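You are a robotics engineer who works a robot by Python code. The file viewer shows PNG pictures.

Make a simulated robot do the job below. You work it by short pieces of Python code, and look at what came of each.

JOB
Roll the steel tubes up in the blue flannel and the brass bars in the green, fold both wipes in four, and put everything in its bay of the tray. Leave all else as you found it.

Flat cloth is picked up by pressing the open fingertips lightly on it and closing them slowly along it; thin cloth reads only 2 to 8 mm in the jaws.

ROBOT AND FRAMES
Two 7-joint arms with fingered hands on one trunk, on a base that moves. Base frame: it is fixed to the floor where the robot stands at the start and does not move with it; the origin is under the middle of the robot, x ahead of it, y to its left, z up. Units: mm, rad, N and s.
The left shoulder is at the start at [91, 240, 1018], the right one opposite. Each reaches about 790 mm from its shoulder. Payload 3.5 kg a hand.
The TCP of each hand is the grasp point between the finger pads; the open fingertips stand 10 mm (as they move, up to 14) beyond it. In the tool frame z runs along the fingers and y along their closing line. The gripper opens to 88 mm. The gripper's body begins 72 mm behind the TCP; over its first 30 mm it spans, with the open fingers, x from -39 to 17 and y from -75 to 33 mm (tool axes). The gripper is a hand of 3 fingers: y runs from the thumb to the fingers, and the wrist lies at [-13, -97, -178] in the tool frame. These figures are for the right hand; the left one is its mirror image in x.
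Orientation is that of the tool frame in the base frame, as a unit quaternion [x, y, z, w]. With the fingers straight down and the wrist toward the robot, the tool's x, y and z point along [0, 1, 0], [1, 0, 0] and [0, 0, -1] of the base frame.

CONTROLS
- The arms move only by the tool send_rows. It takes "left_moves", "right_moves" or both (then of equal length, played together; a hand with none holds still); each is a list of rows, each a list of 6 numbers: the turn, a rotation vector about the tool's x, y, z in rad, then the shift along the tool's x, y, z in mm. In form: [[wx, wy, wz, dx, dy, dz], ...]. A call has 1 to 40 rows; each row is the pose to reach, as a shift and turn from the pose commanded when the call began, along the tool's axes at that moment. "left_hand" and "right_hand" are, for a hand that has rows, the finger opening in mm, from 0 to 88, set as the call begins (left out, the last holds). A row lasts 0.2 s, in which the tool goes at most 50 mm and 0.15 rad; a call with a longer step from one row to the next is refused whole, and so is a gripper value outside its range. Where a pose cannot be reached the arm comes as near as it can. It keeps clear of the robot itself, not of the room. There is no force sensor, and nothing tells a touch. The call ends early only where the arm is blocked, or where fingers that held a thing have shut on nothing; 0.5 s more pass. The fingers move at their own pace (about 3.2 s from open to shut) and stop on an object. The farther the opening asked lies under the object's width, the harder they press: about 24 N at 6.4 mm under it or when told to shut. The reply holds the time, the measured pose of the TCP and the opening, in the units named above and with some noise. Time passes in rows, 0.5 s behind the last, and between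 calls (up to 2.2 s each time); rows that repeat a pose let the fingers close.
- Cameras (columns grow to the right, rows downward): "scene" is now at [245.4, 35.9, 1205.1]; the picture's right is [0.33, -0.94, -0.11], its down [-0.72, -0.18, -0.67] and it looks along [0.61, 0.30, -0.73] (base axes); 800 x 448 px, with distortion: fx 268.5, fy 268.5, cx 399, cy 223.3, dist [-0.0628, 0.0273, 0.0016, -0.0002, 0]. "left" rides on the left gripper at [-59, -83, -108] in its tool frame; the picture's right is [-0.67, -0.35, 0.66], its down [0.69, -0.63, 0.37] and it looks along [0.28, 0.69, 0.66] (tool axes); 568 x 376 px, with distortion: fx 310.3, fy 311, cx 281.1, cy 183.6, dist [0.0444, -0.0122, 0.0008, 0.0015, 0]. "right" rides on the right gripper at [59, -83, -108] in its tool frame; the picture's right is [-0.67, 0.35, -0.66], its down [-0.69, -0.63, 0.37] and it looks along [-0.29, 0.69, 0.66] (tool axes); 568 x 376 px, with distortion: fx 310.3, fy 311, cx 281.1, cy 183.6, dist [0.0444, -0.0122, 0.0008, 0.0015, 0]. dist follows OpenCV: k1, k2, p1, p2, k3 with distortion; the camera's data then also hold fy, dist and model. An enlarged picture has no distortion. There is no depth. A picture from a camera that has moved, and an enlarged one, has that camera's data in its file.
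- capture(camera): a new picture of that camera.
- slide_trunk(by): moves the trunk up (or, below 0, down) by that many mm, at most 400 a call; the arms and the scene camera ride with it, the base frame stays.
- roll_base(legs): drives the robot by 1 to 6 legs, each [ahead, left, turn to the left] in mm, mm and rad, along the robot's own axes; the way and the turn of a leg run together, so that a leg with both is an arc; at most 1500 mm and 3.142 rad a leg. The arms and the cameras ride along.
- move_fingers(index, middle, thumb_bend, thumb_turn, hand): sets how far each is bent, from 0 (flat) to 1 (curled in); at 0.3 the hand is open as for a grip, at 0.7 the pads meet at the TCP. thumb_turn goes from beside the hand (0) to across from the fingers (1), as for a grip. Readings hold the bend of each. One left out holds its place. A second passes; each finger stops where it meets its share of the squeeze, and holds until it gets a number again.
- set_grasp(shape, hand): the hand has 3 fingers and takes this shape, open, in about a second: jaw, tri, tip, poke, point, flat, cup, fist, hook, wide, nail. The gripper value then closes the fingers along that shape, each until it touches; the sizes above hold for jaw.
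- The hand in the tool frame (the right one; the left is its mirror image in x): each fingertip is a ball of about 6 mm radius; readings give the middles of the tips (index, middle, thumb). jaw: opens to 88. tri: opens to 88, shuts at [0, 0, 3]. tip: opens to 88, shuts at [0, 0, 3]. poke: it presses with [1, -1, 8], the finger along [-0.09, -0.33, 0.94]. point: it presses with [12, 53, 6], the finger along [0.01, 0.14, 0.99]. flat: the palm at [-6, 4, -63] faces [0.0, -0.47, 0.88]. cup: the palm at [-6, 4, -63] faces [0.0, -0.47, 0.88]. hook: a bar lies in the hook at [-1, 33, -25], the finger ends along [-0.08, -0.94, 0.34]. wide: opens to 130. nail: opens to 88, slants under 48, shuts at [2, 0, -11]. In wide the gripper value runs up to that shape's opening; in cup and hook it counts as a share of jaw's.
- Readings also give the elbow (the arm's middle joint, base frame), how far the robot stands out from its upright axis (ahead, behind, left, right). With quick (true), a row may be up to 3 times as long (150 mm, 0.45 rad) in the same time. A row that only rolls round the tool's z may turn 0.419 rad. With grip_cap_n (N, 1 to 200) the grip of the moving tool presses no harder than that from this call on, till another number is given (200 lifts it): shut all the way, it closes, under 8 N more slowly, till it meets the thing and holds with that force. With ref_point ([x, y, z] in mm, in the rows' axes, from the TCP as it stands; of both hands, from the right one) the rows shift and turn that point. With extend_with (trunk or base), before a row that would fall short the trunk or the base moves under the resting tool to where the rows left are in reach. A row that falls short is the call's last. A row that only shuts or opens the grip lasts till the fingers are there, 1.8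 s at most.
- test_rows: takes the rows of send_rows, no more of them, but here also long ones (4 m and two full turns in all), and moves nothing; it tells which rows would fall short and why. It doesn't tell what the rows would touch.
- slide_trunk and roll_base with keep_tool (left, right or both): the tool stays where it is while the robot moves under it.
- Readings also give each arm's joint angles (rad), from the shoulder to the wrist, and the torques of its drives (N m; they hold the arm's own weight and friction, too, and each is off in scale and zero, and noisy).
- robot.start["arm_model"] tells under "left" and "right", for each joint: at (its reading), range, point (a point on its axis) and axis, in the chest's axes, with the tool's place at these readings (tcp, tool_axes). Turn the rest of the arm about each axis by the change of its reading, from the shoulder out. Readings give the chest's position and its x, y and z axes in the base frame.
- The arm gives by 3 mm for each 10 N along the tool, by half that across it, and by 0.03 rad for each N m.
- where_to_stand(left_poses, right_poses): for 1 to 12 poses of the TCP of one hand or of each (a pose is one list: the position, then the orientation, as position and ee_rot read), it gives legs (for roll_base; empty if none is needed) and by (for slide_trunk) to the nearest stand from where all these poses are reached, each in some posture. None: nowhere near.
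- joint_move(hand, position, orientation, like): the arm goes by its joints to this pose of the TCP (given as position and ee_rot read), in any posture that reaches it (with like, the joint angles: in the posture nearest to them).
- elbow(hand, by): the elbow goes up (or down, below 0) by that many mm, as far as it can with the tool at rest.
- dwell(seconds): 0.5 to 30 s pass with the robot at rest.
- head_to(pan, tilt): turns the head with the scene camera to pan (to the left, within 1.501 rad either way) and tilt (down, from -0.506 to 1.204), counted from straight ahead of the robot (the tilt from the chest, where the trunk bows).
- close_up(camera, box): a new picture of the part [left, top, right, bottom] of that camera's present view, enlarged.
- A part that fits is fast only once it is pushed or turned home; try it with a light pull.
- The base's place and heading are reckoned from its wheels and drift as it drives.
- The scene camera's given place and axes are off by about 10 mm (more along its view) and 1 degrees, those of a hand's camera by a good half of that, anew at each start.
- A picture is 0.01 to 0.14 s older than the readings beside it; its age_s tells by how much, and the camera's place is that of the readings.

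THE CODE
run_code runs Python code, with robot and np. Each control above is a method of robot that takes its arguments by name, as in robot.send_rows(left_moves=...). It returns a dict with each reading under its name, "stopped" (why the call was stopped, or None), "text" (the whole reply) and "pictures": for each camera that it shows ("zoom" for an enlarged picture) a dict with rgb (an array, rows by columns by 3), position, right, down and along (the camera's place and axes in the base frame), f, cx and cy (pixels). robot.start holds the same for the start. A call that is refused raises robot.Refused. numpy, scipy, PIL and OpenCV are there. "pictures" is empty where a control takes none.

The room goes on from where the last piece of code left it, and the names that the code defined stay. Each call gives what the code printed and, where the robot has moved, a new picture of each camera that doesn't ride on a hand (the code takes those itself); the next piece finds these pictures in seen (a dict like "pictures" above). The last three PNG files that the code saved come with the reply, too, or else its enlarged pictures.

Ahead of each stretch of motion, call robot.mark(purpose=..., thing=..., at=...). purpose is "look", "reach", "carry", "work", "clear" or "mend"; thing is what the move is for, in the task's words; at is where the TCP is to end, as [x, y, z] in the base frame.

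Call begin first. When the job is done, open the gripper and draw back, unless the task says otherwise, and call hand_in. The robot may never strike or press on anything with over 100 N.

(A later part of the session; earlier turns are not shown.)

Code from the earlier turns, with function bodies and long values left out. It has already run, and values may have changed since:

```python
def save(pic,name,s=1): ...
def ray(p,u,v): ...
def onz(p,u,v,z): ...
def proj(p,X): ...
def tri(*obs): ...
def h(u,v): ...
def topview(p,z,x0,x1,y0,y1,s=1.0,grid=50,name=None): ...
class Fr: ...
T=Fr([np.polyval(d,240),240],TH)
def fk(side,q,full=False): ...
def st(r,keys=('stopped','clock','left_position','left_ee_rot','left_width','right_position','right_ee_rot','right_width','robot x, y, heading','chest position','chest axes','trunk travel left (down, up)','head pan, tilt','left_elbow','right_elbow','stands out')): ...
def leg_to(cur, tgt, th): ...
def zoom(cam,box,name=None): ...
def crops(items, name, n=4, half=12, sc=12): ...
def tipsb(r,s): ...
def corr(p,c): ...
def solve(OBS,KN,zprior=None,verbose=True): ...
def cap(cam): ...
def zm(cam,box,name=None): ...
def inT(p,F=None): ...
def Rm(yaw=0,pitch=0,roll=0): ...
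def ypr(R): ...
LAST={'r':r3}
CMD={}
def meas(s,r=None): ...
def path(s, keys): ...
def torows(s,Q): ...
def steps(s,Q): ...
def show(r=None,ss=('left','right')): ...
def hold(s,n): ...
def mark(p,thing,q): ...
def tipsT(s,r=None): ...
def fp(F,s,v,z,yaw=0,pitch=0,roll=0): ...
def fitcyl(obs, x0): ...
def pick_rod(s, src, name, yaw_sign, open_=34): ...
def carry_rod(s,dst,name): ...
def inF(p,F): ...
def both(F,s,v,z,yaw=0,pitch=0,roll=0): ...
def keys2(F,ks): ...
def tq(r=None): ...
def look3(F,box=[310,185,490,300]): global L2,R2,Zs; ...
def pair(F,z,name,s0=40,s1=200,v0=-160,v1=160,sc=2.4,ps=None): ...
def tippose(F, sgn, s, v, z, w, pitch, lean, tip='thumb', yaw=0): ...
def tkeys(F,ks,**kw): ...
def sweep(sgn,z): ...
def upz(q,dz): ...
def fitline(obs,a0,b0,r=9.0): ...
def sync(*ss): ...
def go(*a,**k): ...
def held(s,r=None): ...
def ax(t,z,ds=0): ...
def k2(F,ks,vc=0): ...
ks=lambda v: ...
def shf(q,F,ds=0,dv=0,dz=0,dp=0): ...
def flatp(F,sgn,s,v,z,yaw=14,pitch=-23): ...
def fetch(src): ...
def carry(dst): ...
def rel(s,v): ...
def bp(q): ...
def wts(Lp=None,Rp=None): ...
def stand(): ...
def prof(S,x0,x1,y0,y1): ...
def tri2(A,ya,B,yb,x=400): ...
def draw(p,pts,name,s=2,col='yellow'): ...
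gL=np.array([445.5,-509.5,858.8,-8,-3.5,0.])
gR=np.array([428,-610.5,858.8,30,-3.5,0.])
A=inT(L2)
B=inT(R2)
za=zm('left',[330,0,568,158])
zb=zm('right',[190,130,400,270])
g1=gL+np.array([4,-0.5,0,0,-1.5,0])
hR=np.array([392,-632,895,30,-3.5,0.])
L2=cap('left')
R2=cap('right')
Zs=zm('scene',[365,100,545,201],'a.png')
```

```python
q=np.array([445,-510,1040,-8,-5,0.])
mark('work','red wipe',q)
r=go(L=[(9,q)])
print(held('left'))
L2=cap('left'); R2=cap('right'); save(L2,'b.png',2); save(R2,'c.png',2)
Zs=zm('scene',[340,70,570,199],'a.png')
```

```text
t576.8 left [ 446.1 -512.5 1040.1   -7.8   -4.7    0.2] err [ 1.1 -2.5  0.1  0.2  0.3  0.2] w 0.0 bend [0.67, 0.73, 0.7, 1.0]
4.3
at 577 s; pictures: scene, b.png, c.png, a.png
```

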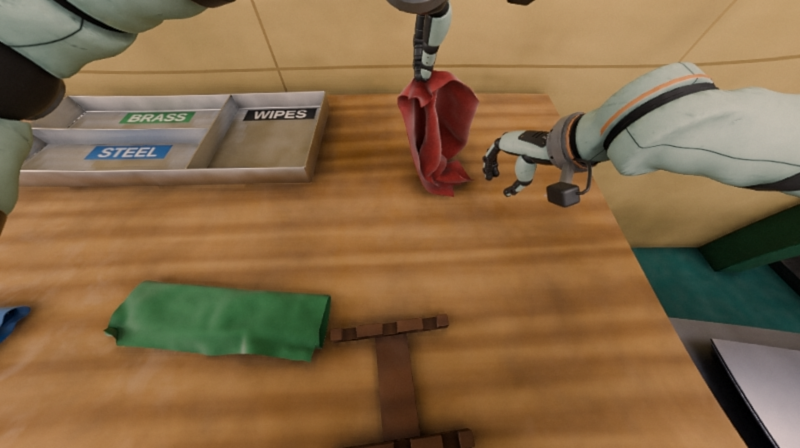

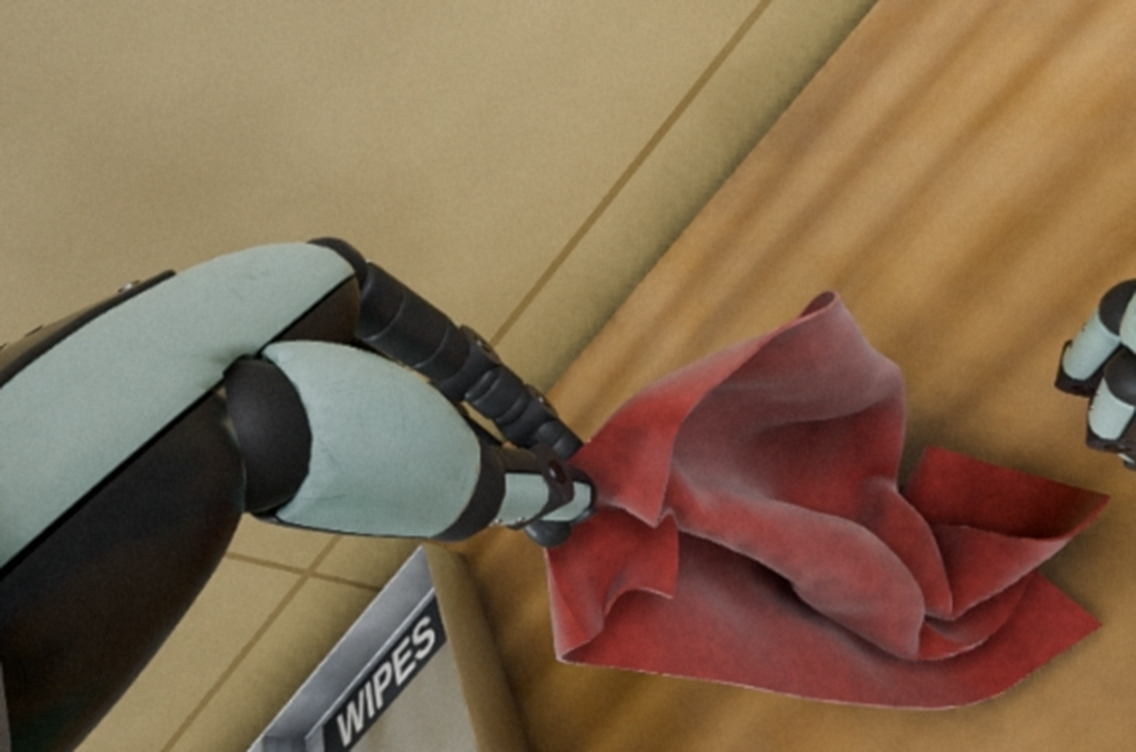

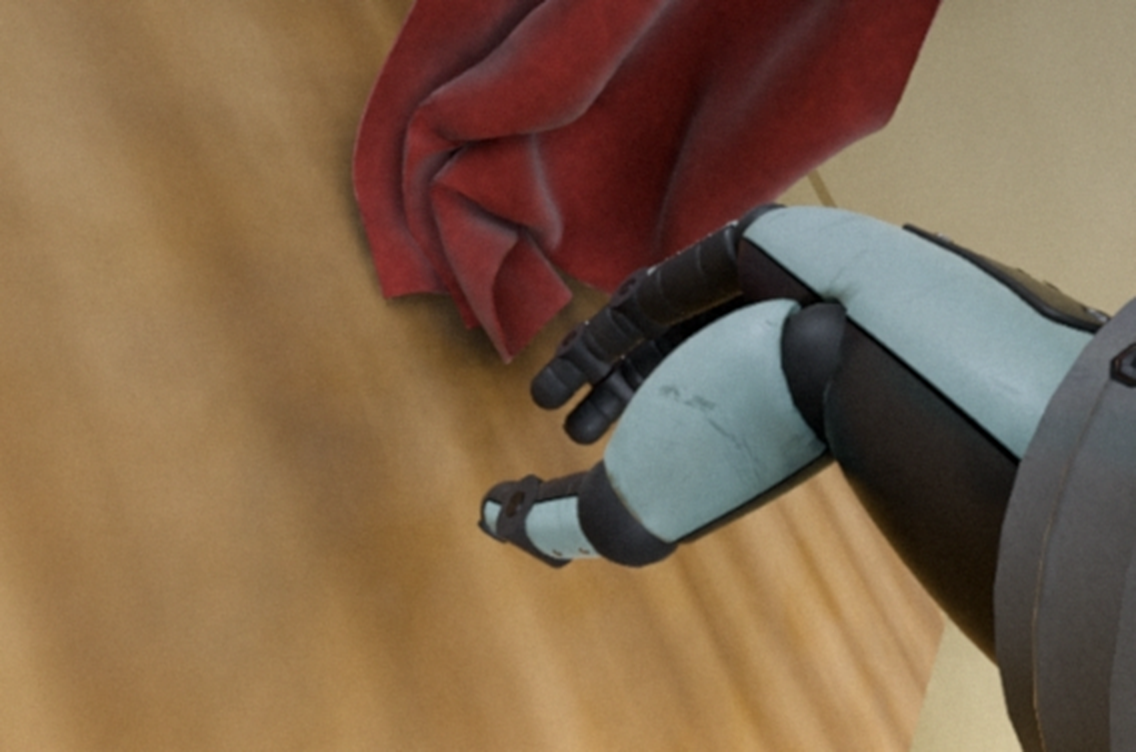

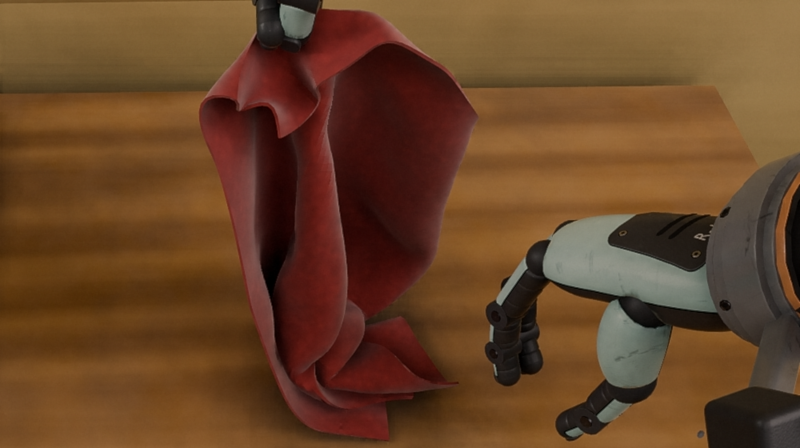

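```python
A=inT(L2); B=inT(R2); Z=inT(Zs)
for k_,a,b,z in [('B',(1100,625),(384,298),(388,440)),('C',(1110,496),(507,363),(458,383)),('Bend',(1038,571),(447,293),(385,405)),('CD',(928,448),(571,296),(401,316)),('Acorner',(672,598),None,(280,139)),('pinchL',(563,660),None,(200,107))]:
    ob=[(A,*h(*a)),(Z,*z)]+([(B,*h(*b))] if b else [])
    print(k_,tri(*ob))
for px in [(1000,695),(950,708),(880,707)]: print('edge L',[onz(A,*h(*px),z) for z in (853,860,870)])
for px in [(368,250),(354,190),(358,130)]: print('edge R',[onz(B,*h(*px),z) for z in (853,860,870)])
za=zm('left',[400,220,568,376]); save(za,'b.png',2)
zb=zm('right',[150,40,330,200]); save(zb,'c.png',2)
zs=zm('scene',[405,160,485,205],'a.png')
```

```text
B (array([ 401. , -568.5,  851.1]), [0.5, 0.8, 0.3])
C (array([ 420.6, -603.5,  869.9]), [0.4, 0.7, 0.6])
Bend (array([ 423.2, -570.1,  853.4]), [0.3, 1.2, 1.3])
CD (array([ 475.6, -582.8,  864.4]), [0.9, 0.9, 0.2])
Acorner (array([ 427.1, -505.7, 1005.1]), [0.7, 0.7])
pinchL (array([ 431. , -475.6, 1016.1]), [0.2, 0.2])
edge L [array([ 404.3, -527.9,  853. ]), array([ 402.8, -528.7,  860. ]), array([ 400.8, -529.8,  870. ])]
edge L [array([ 410.7, -511.7,  853. ]), array([ 409.1, -512.9,  860. ]), array([ 406.8, -514.6,  870. ])]
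edge L [array([ 424.9, -491.8,  853. ]), array([ 423. , -493.5,  860. ]), array([ 420.2, -495.8,  870. ])]
edge R [array([ 401.6, -552. ,  853. ]), array([ 395.8, -555.9,  860. ]), array([ 387.6, -561.4,  870. ])]
edge R [array([ 406.6, -530. ,  853. ]), array([ 400.6, -534.9,  860. ]), array([ 392. , -541.9,  870. ])]
edge R [array([ 419.4, -505.6,  853. ]), array([ 412.8, -511.7,  860. ]), array([ 403.3, -520.3,  870. ])]
at 577 s; pictures: b.png, c.png, a.png
```

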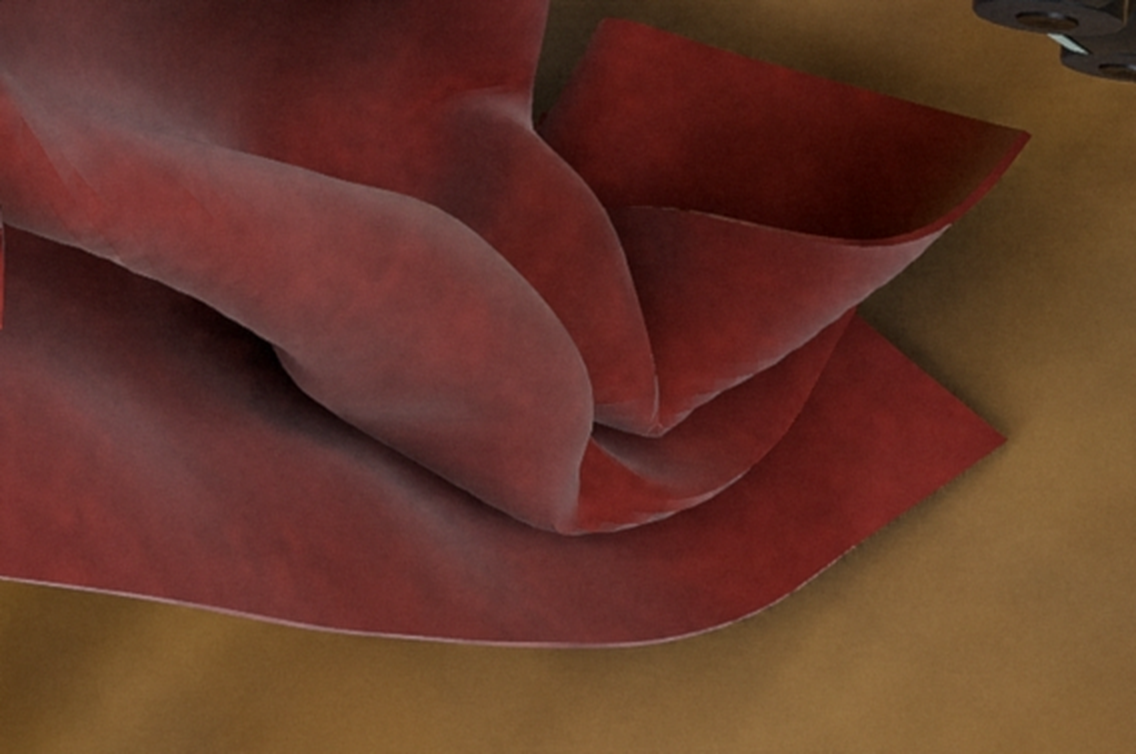

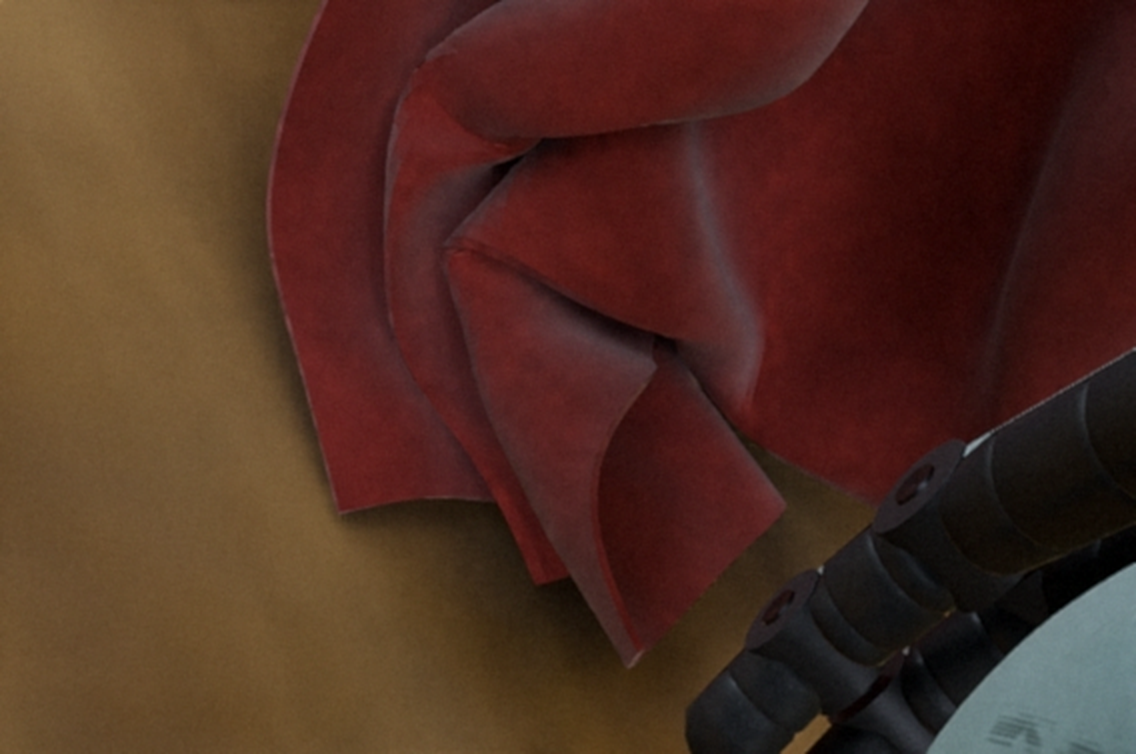

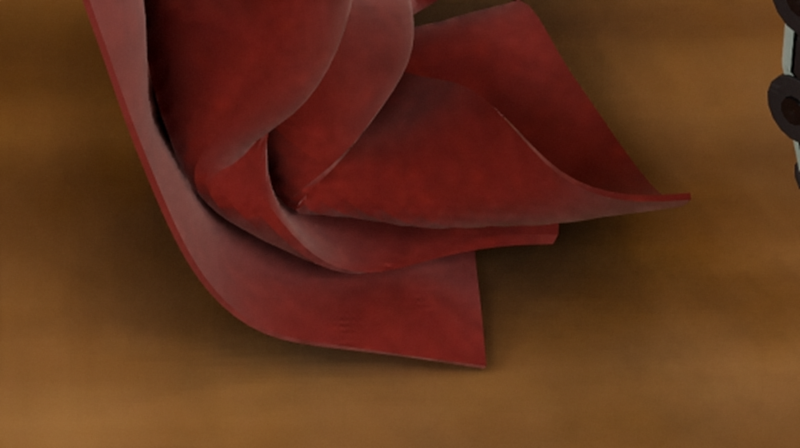

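```python
q=np.array([440,-510,1135,-8,-5,0.])
mark('work','red wipe',q)
r=go(L=[(8,q)])
print(held('left'))
L2=cap('left'); R2=cap('right'); save(L2,'b.png',2); save(R2,'c.png',2)
Zs=zm('scene',[290,20,600,194],'a.png')
```

```text
t579.5 left [ 441.1 -512.  1135.2   -7.8   -4.8    0.1] err [ 1.1 -2.   0.2  0.2  0.2  0.1] w 0.0 bend [0.67, 0.73, 0.7, 1.0]
4.3
at 580 s; pictures: scene, b.png, c.png, a.png
```

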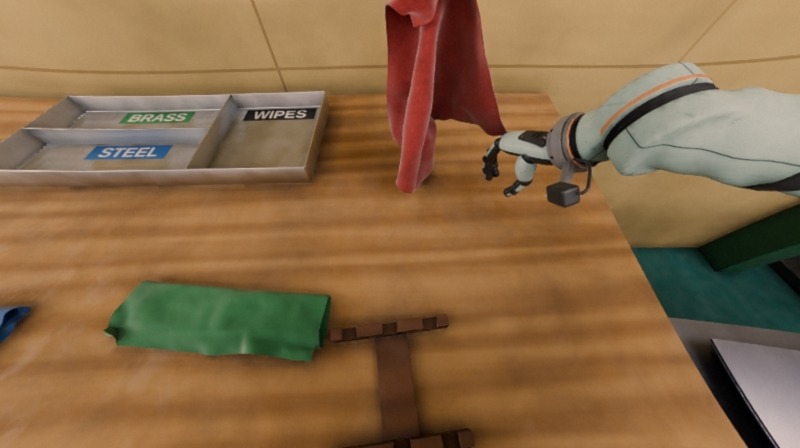

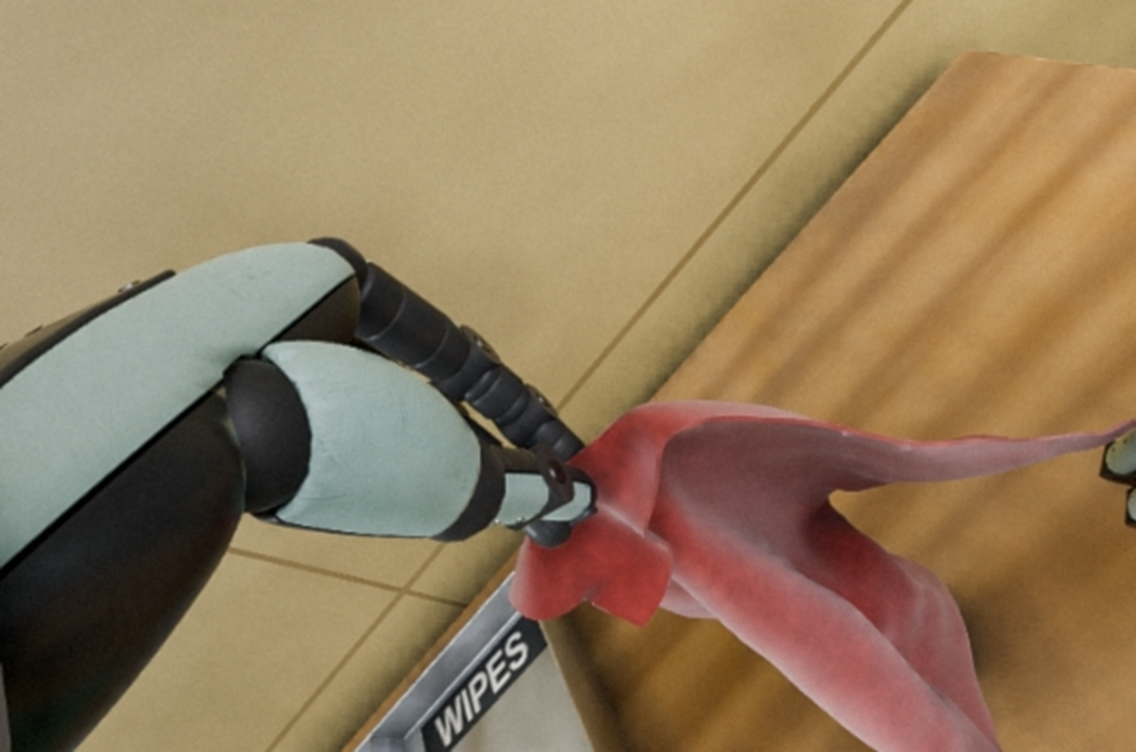

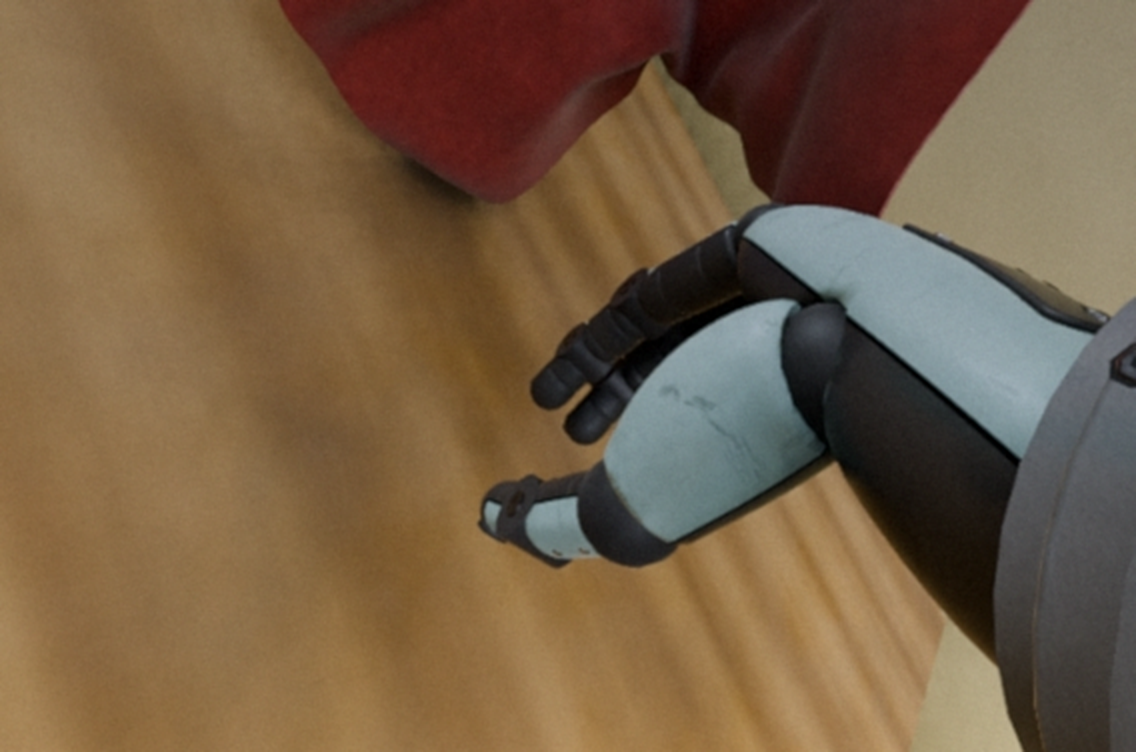

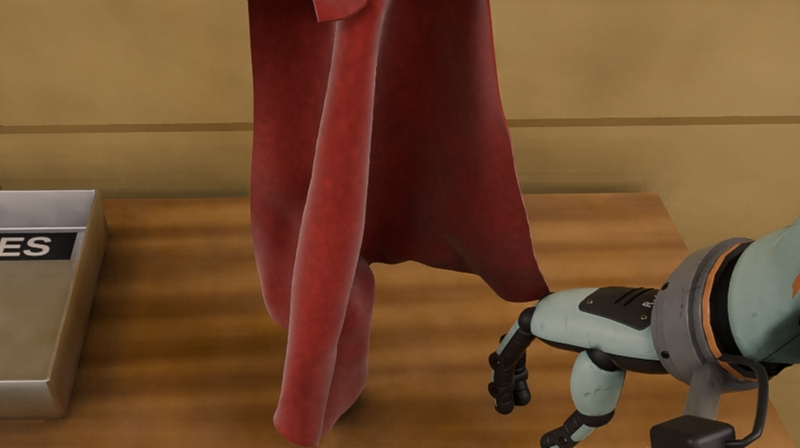

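```python
Z=zm('scene',[440,80,560,147],'a.png'); A=inT(L2); ZZ=inT(Z); B=inT(R2)
za=zm('left',[428,170,568,263]); save(za,'b.png',2)
print(A['position'],B['position'])
S=inT(Zs)
for px in [(548,292),(530,250),(512,150),(495,60)]:
    print(px,[onz(S,*px,z) for z in (920,950,980,1010)])
for px in [(1136,422),(1050,437),(960,440),(850,432)]:
    print(px,[onz(A,*h(*px),z) for z in (920,950,980,1010)])
```

```text
[ 339.4 -560.  1237. ] [ 278.  -634.4 1002.3]
(548, 292) [array([ 482.1, -657.4,  920. ]), array([ 444.6, -638.5,  950. ]), array([ 407. , -619.7,  980. ]), array([ 369.5, -600.8, 1010. ])]
(530, 250) [array([ 527.9, -655.5,  920. ]), array([ 485.6, -636.8,  950. ]), array([ 443.4, -618.2,  980. ]), array([ 401.2, -599.5, 1010. ])]
(512, 150) [array([ 659.7, -670.3,  920. ]), array([ 604. , -650.1,  950. ]), array([ 548.2, -629.9,  980. ]), array([ 492.4, -609.7, 1010. ])]
(495, 60) [array([ 818.2, -687.3,  920. ]), array([ 746.1, -665.3,  950. ]), array([ 674.1, -643.4,  980. ]), array([ 602. , -621.5, 1010. ])]
(1136, 422) [array([ 440.7, -639. ,  920. ]), array([ 431.1, -631.6,  950. ]), array([ 421.5, -624.1,  980. ]), array([ 411.9, -616.6, 1010. ])]
(1050, 437) [array([ 457.5, -617.4,  920. ]), array([ 446.3, -612. ,  950. ]), array([ 435.2, -606.5,  980. ]), array([ 424. , -601.1, 1010. ])]
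(960, 440) [array([ 482. , -595.8,  920. ]), array([ 468.5, -592.4,  950. ]), array([ 455., -589.,  980.]), array([ 441.5, -585.6, 1010. ])]
(850, 432) [array([ 523.5, -568. ,  920. ]), array([ 506.1, -567.2,  950. ]), array([ 488.7, -566.5,  980. ]), array([ 471.2, -565.7, 1010. ])]
at 580 s; pictures: a.png, b.png
```

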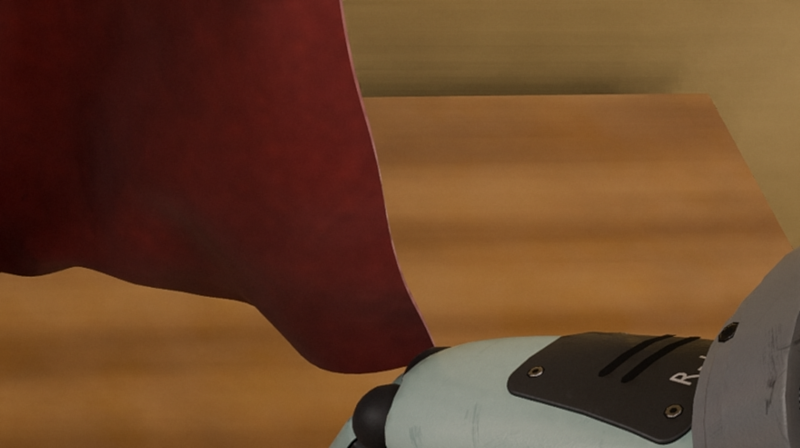

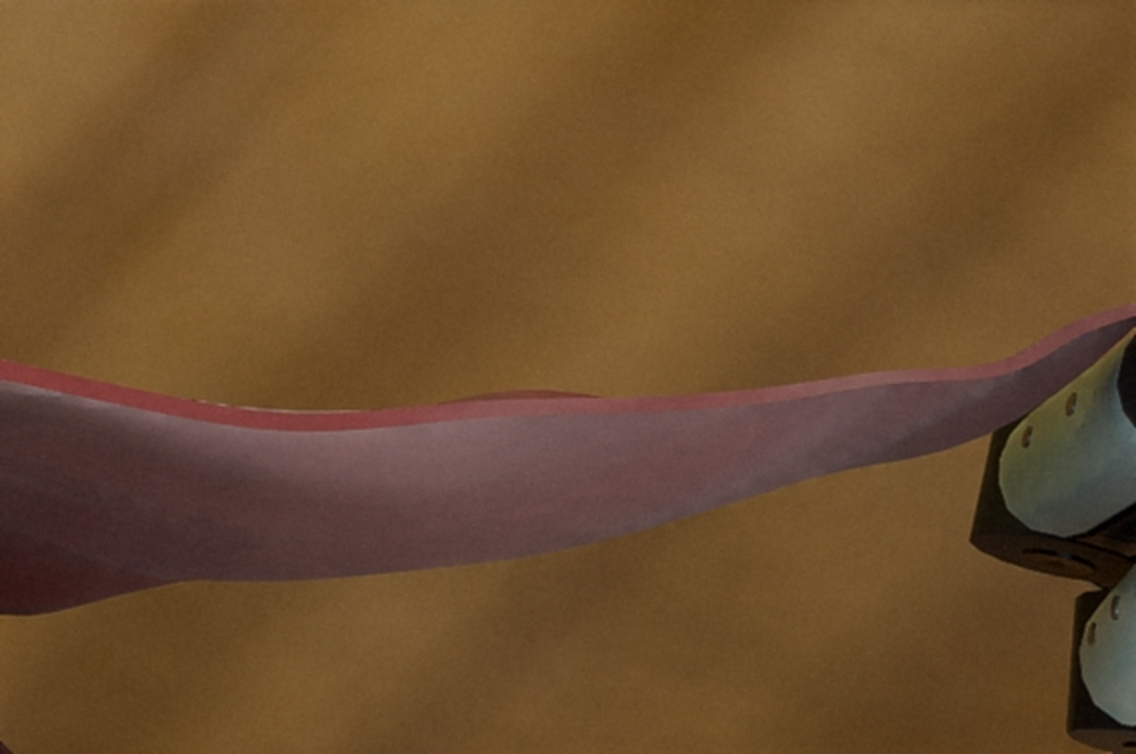

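```python
q=np.array([395,-690,985,-25,0,50.])
mark('reach','red wipe',q)
r=go(R=[(4,[372,-660,905,22,-3,8]),(9,q)],rh=50)
L2=cap('left'); R2=cap('right'); save(L2,'b.png',2); save(R2,'c.png',2)
Zs=zm('scene',[340,40,600,186],'a.png'); print(held('left'))
```

```text
Traceback (most recent call last):
  File "code205", line 3, in <module>
    r=go(R=[(4,[372,-660,905,22,-3,8]),(9,q)],rh=50)
  File "code53", line 7, in go
    r=_go(*a,**k)
  File "code13", line 36, in go
    r=robot.send_rows(**a,**kw);LAST['r']=r
Refused: row 7 steps farther than a row can; nothing moved
at 580 s; pictures: scene
```

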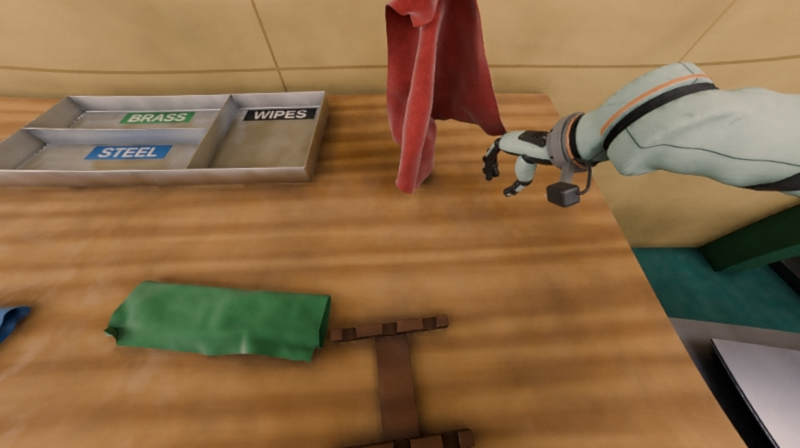

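```python
print(CMD['right'])
r=go(R=[(4,[372,-660,905,18,-3,11]),(11,q)],rh=50)
L2=cap('left'); R2=cap('right'); save(L2,'b.png',2); save(R2,'c.png',2)
Zs=zm('scene',[340,40,600,186],'a.png'); print(held('left'))
```

```text
[ 392.  -632.   895.    30.    -3.5    0. ]
t583.7 right [ 395.9 -691.3  984.7  -25.     0.2   50.1] err [ 0.9 -1.3 -0.3  0.   0.2  0.1] w 48.1 bend [0.48, 0.47, 0.49, 1.0]
4.3
at 584 s; pictures: scene, b.png, c.png, a.png
```

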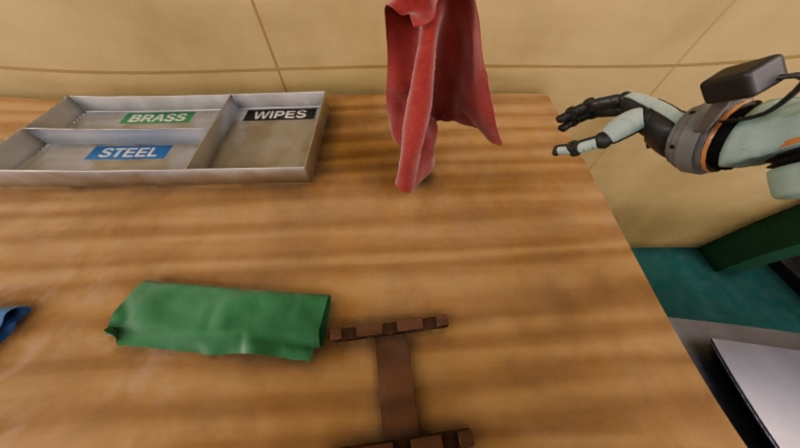

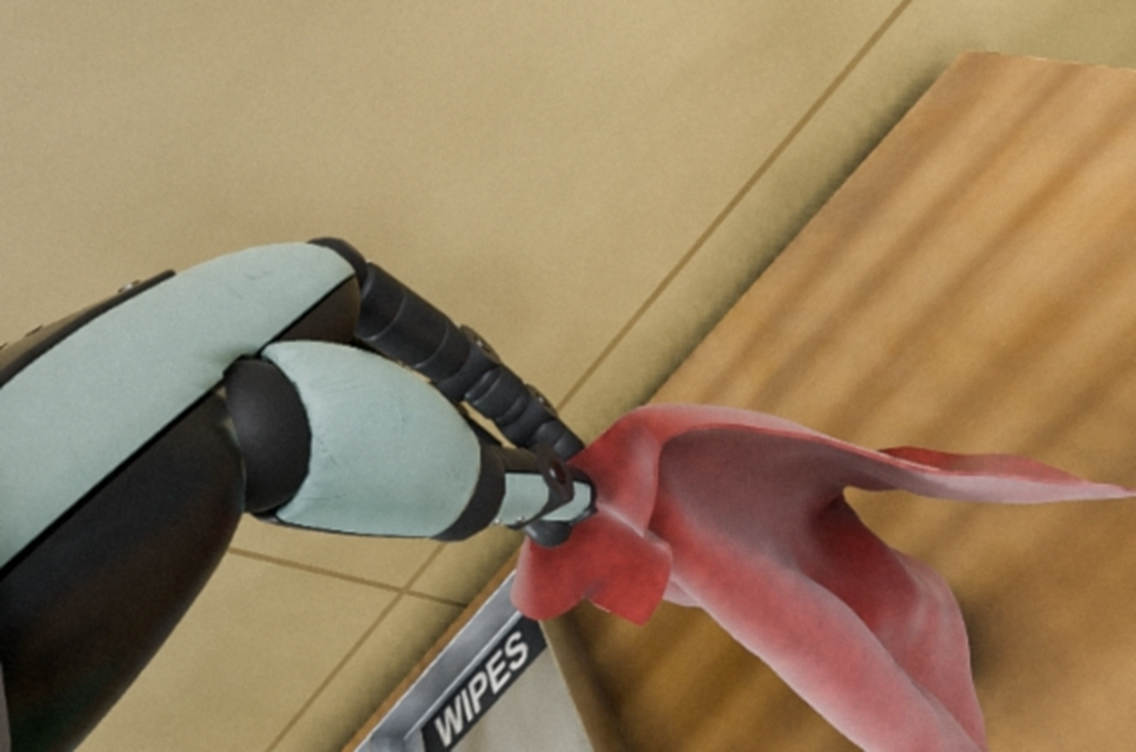

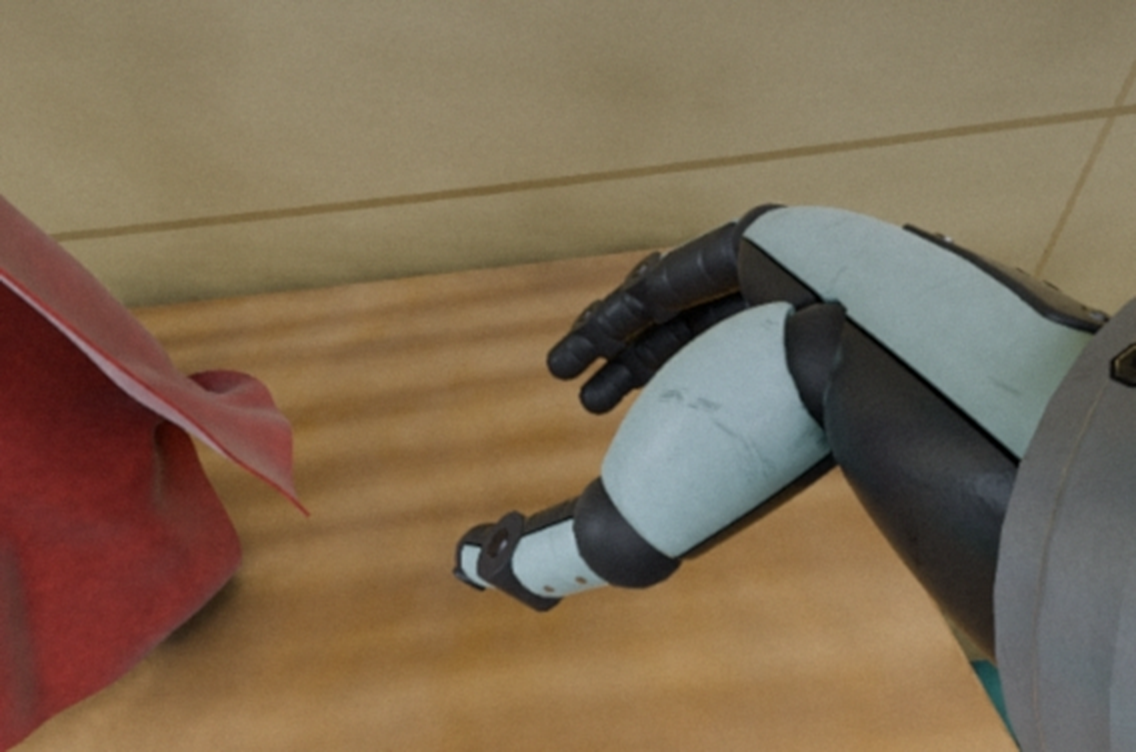

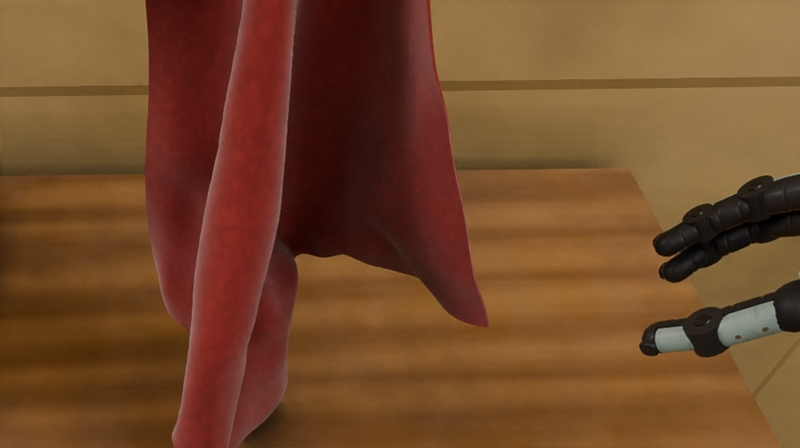

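```python
A=inT(L2); B=inT(R2); Z=inT(Zs)
print('D',tri((Z,488,327),(B,*h(310,516))))
def edge3d(P1,pts1,P2,poly2,hh1=False,hh2=True):
    poly=np.array([h(*p) if hh2 else p for p in poly2],float); t=np.linspace(0,len(poly)-1,400)
    pp=np.c_[np.interp(t,range(len(poly)),poly[:,0]),np.interp(t,range(len(poly)),poly[:,1])]
    out=[]
    for a in pts1:
        a=h(*a) if hh1 else a
        res=[tri((P1,*a),(P2,*b)) for b in pp[::2]]
        i=int(np.argmin([max(x[1]) for x in res])); out.append(res[i][0]); print(a,res[i])
    return np.array(out)
e1=edge3d(Z,[(481,297),(470,260),(460,200),(447,120)],B,[(310,516),(296,499),(240,465),(180,420),(120,370),(60,315),(0,270)])
e2=edge3d(Z,[(460,320),(440,303),(418,277)],B,[(310,516),(293,485),(293,430),(270,390),(245,372),(205,372)])
```

```text
D (array([ 404.5, -620.6,  959.2]), [0.4, 0.4])
(481, 297) (array([ 406.8, -613.3,  974.2]), [0.1, 0.1])
(470, 260) (array([ 408.5, -603. ,  993. ]), [0.0, 0.0])
(460, 200) (array([ 411.8, -591.7, 1019.5]), [0.1, 0.1])
(447, 120) (array([ 418.9, -580.4, 1043.3]), [4.7, 4.7])
(460, 320) (array([ 417.5, -612.2,  952.1]), [0.0, 0.0])
(440, 303) (array([ 431.8, -605.6,  950.8]), [0.0, 0.0])
(418, 277) (array([ 453.8, -598.9,  949.5]), [0.0, 0.0])
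at 584 s; pictures: none, as the robot has not moved
```

```python
def RT(q): return T.R.T@Rm(*q[3:])
qD=np.array([0,0,0,-52,-14,58.]); M=RT(qD); np.set_printoptions(precision=2); print(M.T); np.set_printoptions(precision=1)
pin=np.array([420.6,-603.8,973.7]); qD[:3]=pin-2*M[:,2]+np.array([-0.9,1.3,0.3])
pre=qD.copy(); pre[:3]-=48*M[:,2]; print(pre,qD)
mark('reach','red wipe',qD)
r=go(R=[(6,pre),(5,qD)],rh=40)
L2=cap('left'); R2=cap('right'); save(L2,'b.png',2); save(R2,'c.png',2)
Zs=zm('scene',[400,70,600,182],'a.png'); print(held('left'),tipsT('right'))
```

```text
[[ 0.29  0.49  0.82]
 [ 0.6  -0.76  0.24]
 [ 0.75  0.42 -0.51]]
[ 382.3 -623.6  999.7  -52.   -14.    58. ] [ 418.2 -603.3  975.   -52.   -14.    58. ]
t585.5 right [ 391.3 -668.   990.8  -36.1   -5.6   53.3] err [-26.9 -64.6  15.8  15.9   8.4  -4.7] w 40.0 bend [0.52, 0.52, 0.5, 1.0]
['right hand out of reach, approached as far as the arm can: row 3 (row 3: joint 4 at its end (1 is at the shoulder); short by 6.0 mm and 0.052 rad)']
Traceback (most recent call last):
  File "code208", line 6, in <module>
    r=go(R=[(6,pre),(5,qD)],rh=40)
  File "code53", line 9, in go
    print([l for l in r['text'].split('\n') if 'reach' in l or 'short' in l]);sync();raise RuntimeError('short')
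                                                                                     ^^^^^^^^^^^^^^^^^^^^^^^^^^^
RuntimeError: short
at 586 s; pictures: scene
```

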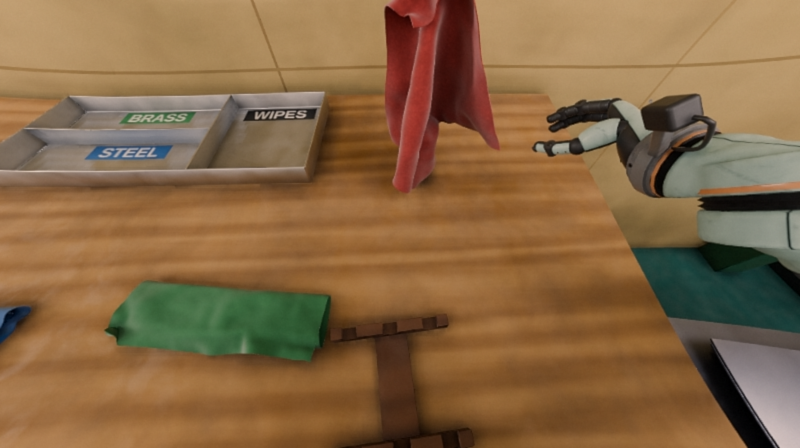

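```python
pre2=pre+np.array([44,-8,3,0,0,0]); qLh=np.array([490,-510,1137,-8,-5,0.])
r=go(L=[(7,qLh)],R=[(7,pre2)])
L2=cap('left'); R2=cap('right'); save(L2,'b.png',2); save(R2,'c.png',2)
Zs=zm('scene',[400,60,600,172],'a.png'); print(held('left'),tipsT('right'))
```

```text
STOPPED: stopped in row 7 (right hand): the arm was blocked; the commanded pose is now the measured one
STOPPED stopped in row 7 (right hand): the arm was blocked; the commanded pose is now the measured one
t590.9 left [ 483.8 -508.4 1137.4   -7.9   -5.2   -0.1] err [-6.2  1.6  0.4  0.1 -0.2 -0.1] w 0.0 bend [0.67, 0.73, 0.7, 1.0]
t590.9 right [ 422.1 -636.6 1003.5  -50.6  -13.3   57.7] err [-4.2 -5.1  0.8  1.4  0.7 -0.3] w 40.0 bend [0.52, 0.52, 0.5, 1.0]
Traceback (most recent call last):
  File "code209", line 2, in <module>
    r=go(L=[(7,qLh)],R=[(7,pre2)])
  File "code53", line 7, in go
    r=_go(*a,**k)
  File "code13", line 39, in go
    print('STOPPED:',r['stopped']);show(r);sync(*Q);raise RuntimeError('stopped')
                                                    ^^^^^^^^^^^^^^^^^^^^^^^^^^^^^
RuntimeError: stopped
at 591 s; pictures: scene
```

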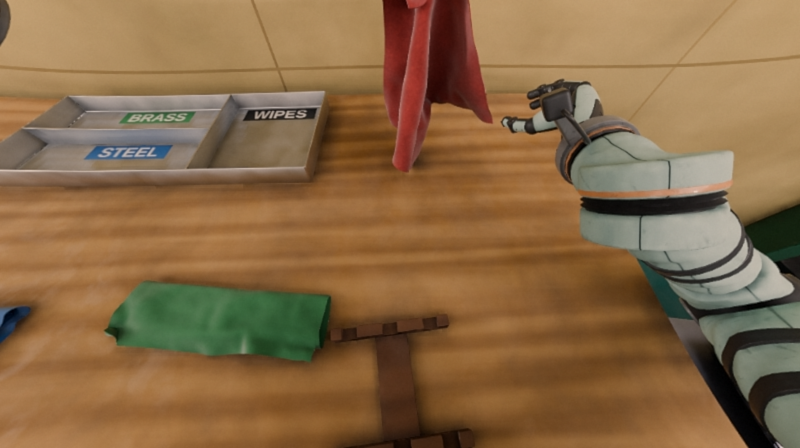

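```python
r=LAST['r']; print(r['text']); print(T.t(np.array(r['right_elbow'])),T.t(np.array(r['left_elbow'])),T.t(np.array(r['chest position'])))
S=cap('scene'); save(S,'a.png',1.5)
```

```text
clock: 590.9
left_position: [1116.6, -93.7, 1137.4]
left_ee_rot: [0.641, 0.766, 0.034, 0.03]
left_width: 0.0
left_shape: jaw
left_bend: [0.67, 0.73, 0.7, 1.0]
left_fingertips: [[-1.6, 9.9, 2.6], [10.7, -4.5, 2.1], [1.9, -0.8, 1.6]]
left_joint angles: [2.208, 0.607, -1.059, 1.272, 1.878, -1.965, 1.641]
left_joint torques: [9.24, 3.6, 6.54, -1.3, -0.19, 0.12, 0.1]
left_elbow: [829.0, 97.0, 1187.0]
right_position: [1097.6, -234.8, 1003.5]
right_ee_rot: [0.736, 0.467, 0.469, -0.141]
right_width: 40.0
right_shape: jaw
right_bend: [0.52, 0.52, 0.5, 1.0]
right_fingertips: [[5.3, 26.0, 2.9], [-11.0, 26.7, 2.8], [0.5, -25.6, 2.3]]
right_joint angles: [1.007, 0.796, -0.426, 2.468, 0.929, -2.29, 2.827]
right_joint torques: [8.92, 3.98, 4.41, 0.83, -0.37, -0.02, 0.03]
right_elbow: [957.0, -534.0, 897.0]
left joints allow a turn about the tool's z of: [1.571, -1.047]
right joints allow a turn about the tool's z of: [0.524, -5.76]
trunk travel left (down, up): [-130.0, 325.0]
robot x, y, heading: [530.4, -248.8, 0.296]
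stands out: [640.0, 260.0, 310.0, 480.0]
chest position: [584.7, -232.0, 1043.9]
chest axes: [[0.9169, 0.2867, -0.2777], [-0.2981, 0.9545, 0.0011], [0.2654, 0.0817, 0.9607]]
head pan, tilt: [0.0, 0.7]
stopped in row 7 (right hand): the arm was blocked; the commanded pose is now the measured one
[ 195.8 -877.7  897. ] [ 269.4 -238.  1187. ] [ -64.8 -475.3 1043.9]
at 594 s; pictures: a.png
```

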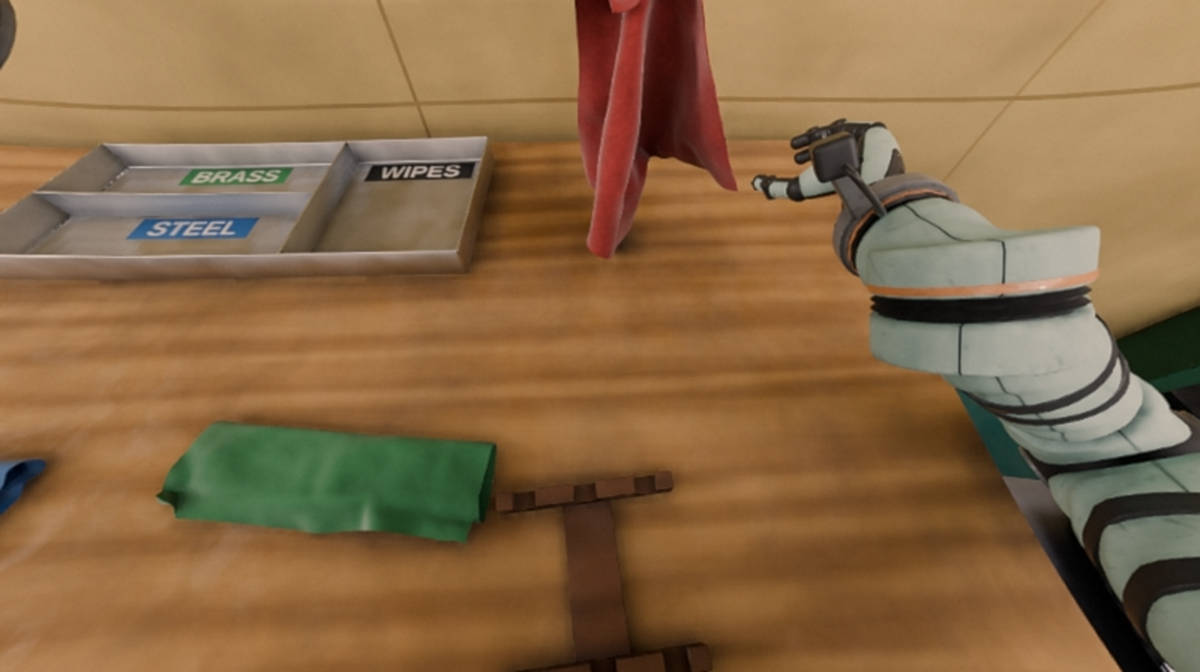

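```python
robot.mark(purpose='mend',thing='right elbow off the table edge',at=r['right_position'])
r=robot.elbow(hand='right',by=150); LAST['r']=r; print(r['stopped']); sync(); show()
def elb(): 
    r=LAST['r']; print('elbows',T.t(np.array(r['left_elbow'])),T.t(np.array(r['right_elbow'])),'\n jl',r['left_joint angles'],'\n jr',r['right_joint angles'])
elb(); print(r['text'].split('\n')[-3:])
L2=cap('left'); R2=cap('right'); save(L2,'b.png',2); save(R2,'c.png',2)
Zs=zm('scene',[400,60,600,172],'a.png'); print(held('left'),tipsT('right'))
```

```text
None
t595.4 left [ 484.2 -508.3 1137.3   -7.9   -5.1   -0. ] err [-0.9  0.2  1.2  0.   0.   0. ] w 0.0 bend [0.67, 0.73, 0.7, 1.0]
t595.4 right [ 422.5 -637.1 1003.3  -50.9  -13.6   57.8] err [-0.9  0.2  1.2  0.   0.   0. ] w 40.0 bend [0.52, 0.52, 0.5, 1.0]
elbows [ 269.4 -238.  1188. ] [ 197.3 -908.6  949. ] 
 jl [2.208, 0.607, -1.059, 1.272, 1.878, -1.965, 1.641] 
 jr [1.117, 0.977, -0.581, 2.473, 0.997, -2.238, 3.014]
['chest position: [584.8, -231.9, 1044.2]', 'chest axes: [[0.917, 0.2866, -0.2774], [-0.298, 0.9546, 0.0009], [0.2651, 0.0818, 0.9607]]', 'head pan, tilt: [0.0, 0.7]']
3.5 [[ 442.1 -652.8 1012.3]
 [ 437.8 -661.4  999.1]
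 [ 408.6 -616.5  996.5]]
at 596 s; pictures: scene, b.png, c.png, a.png
```

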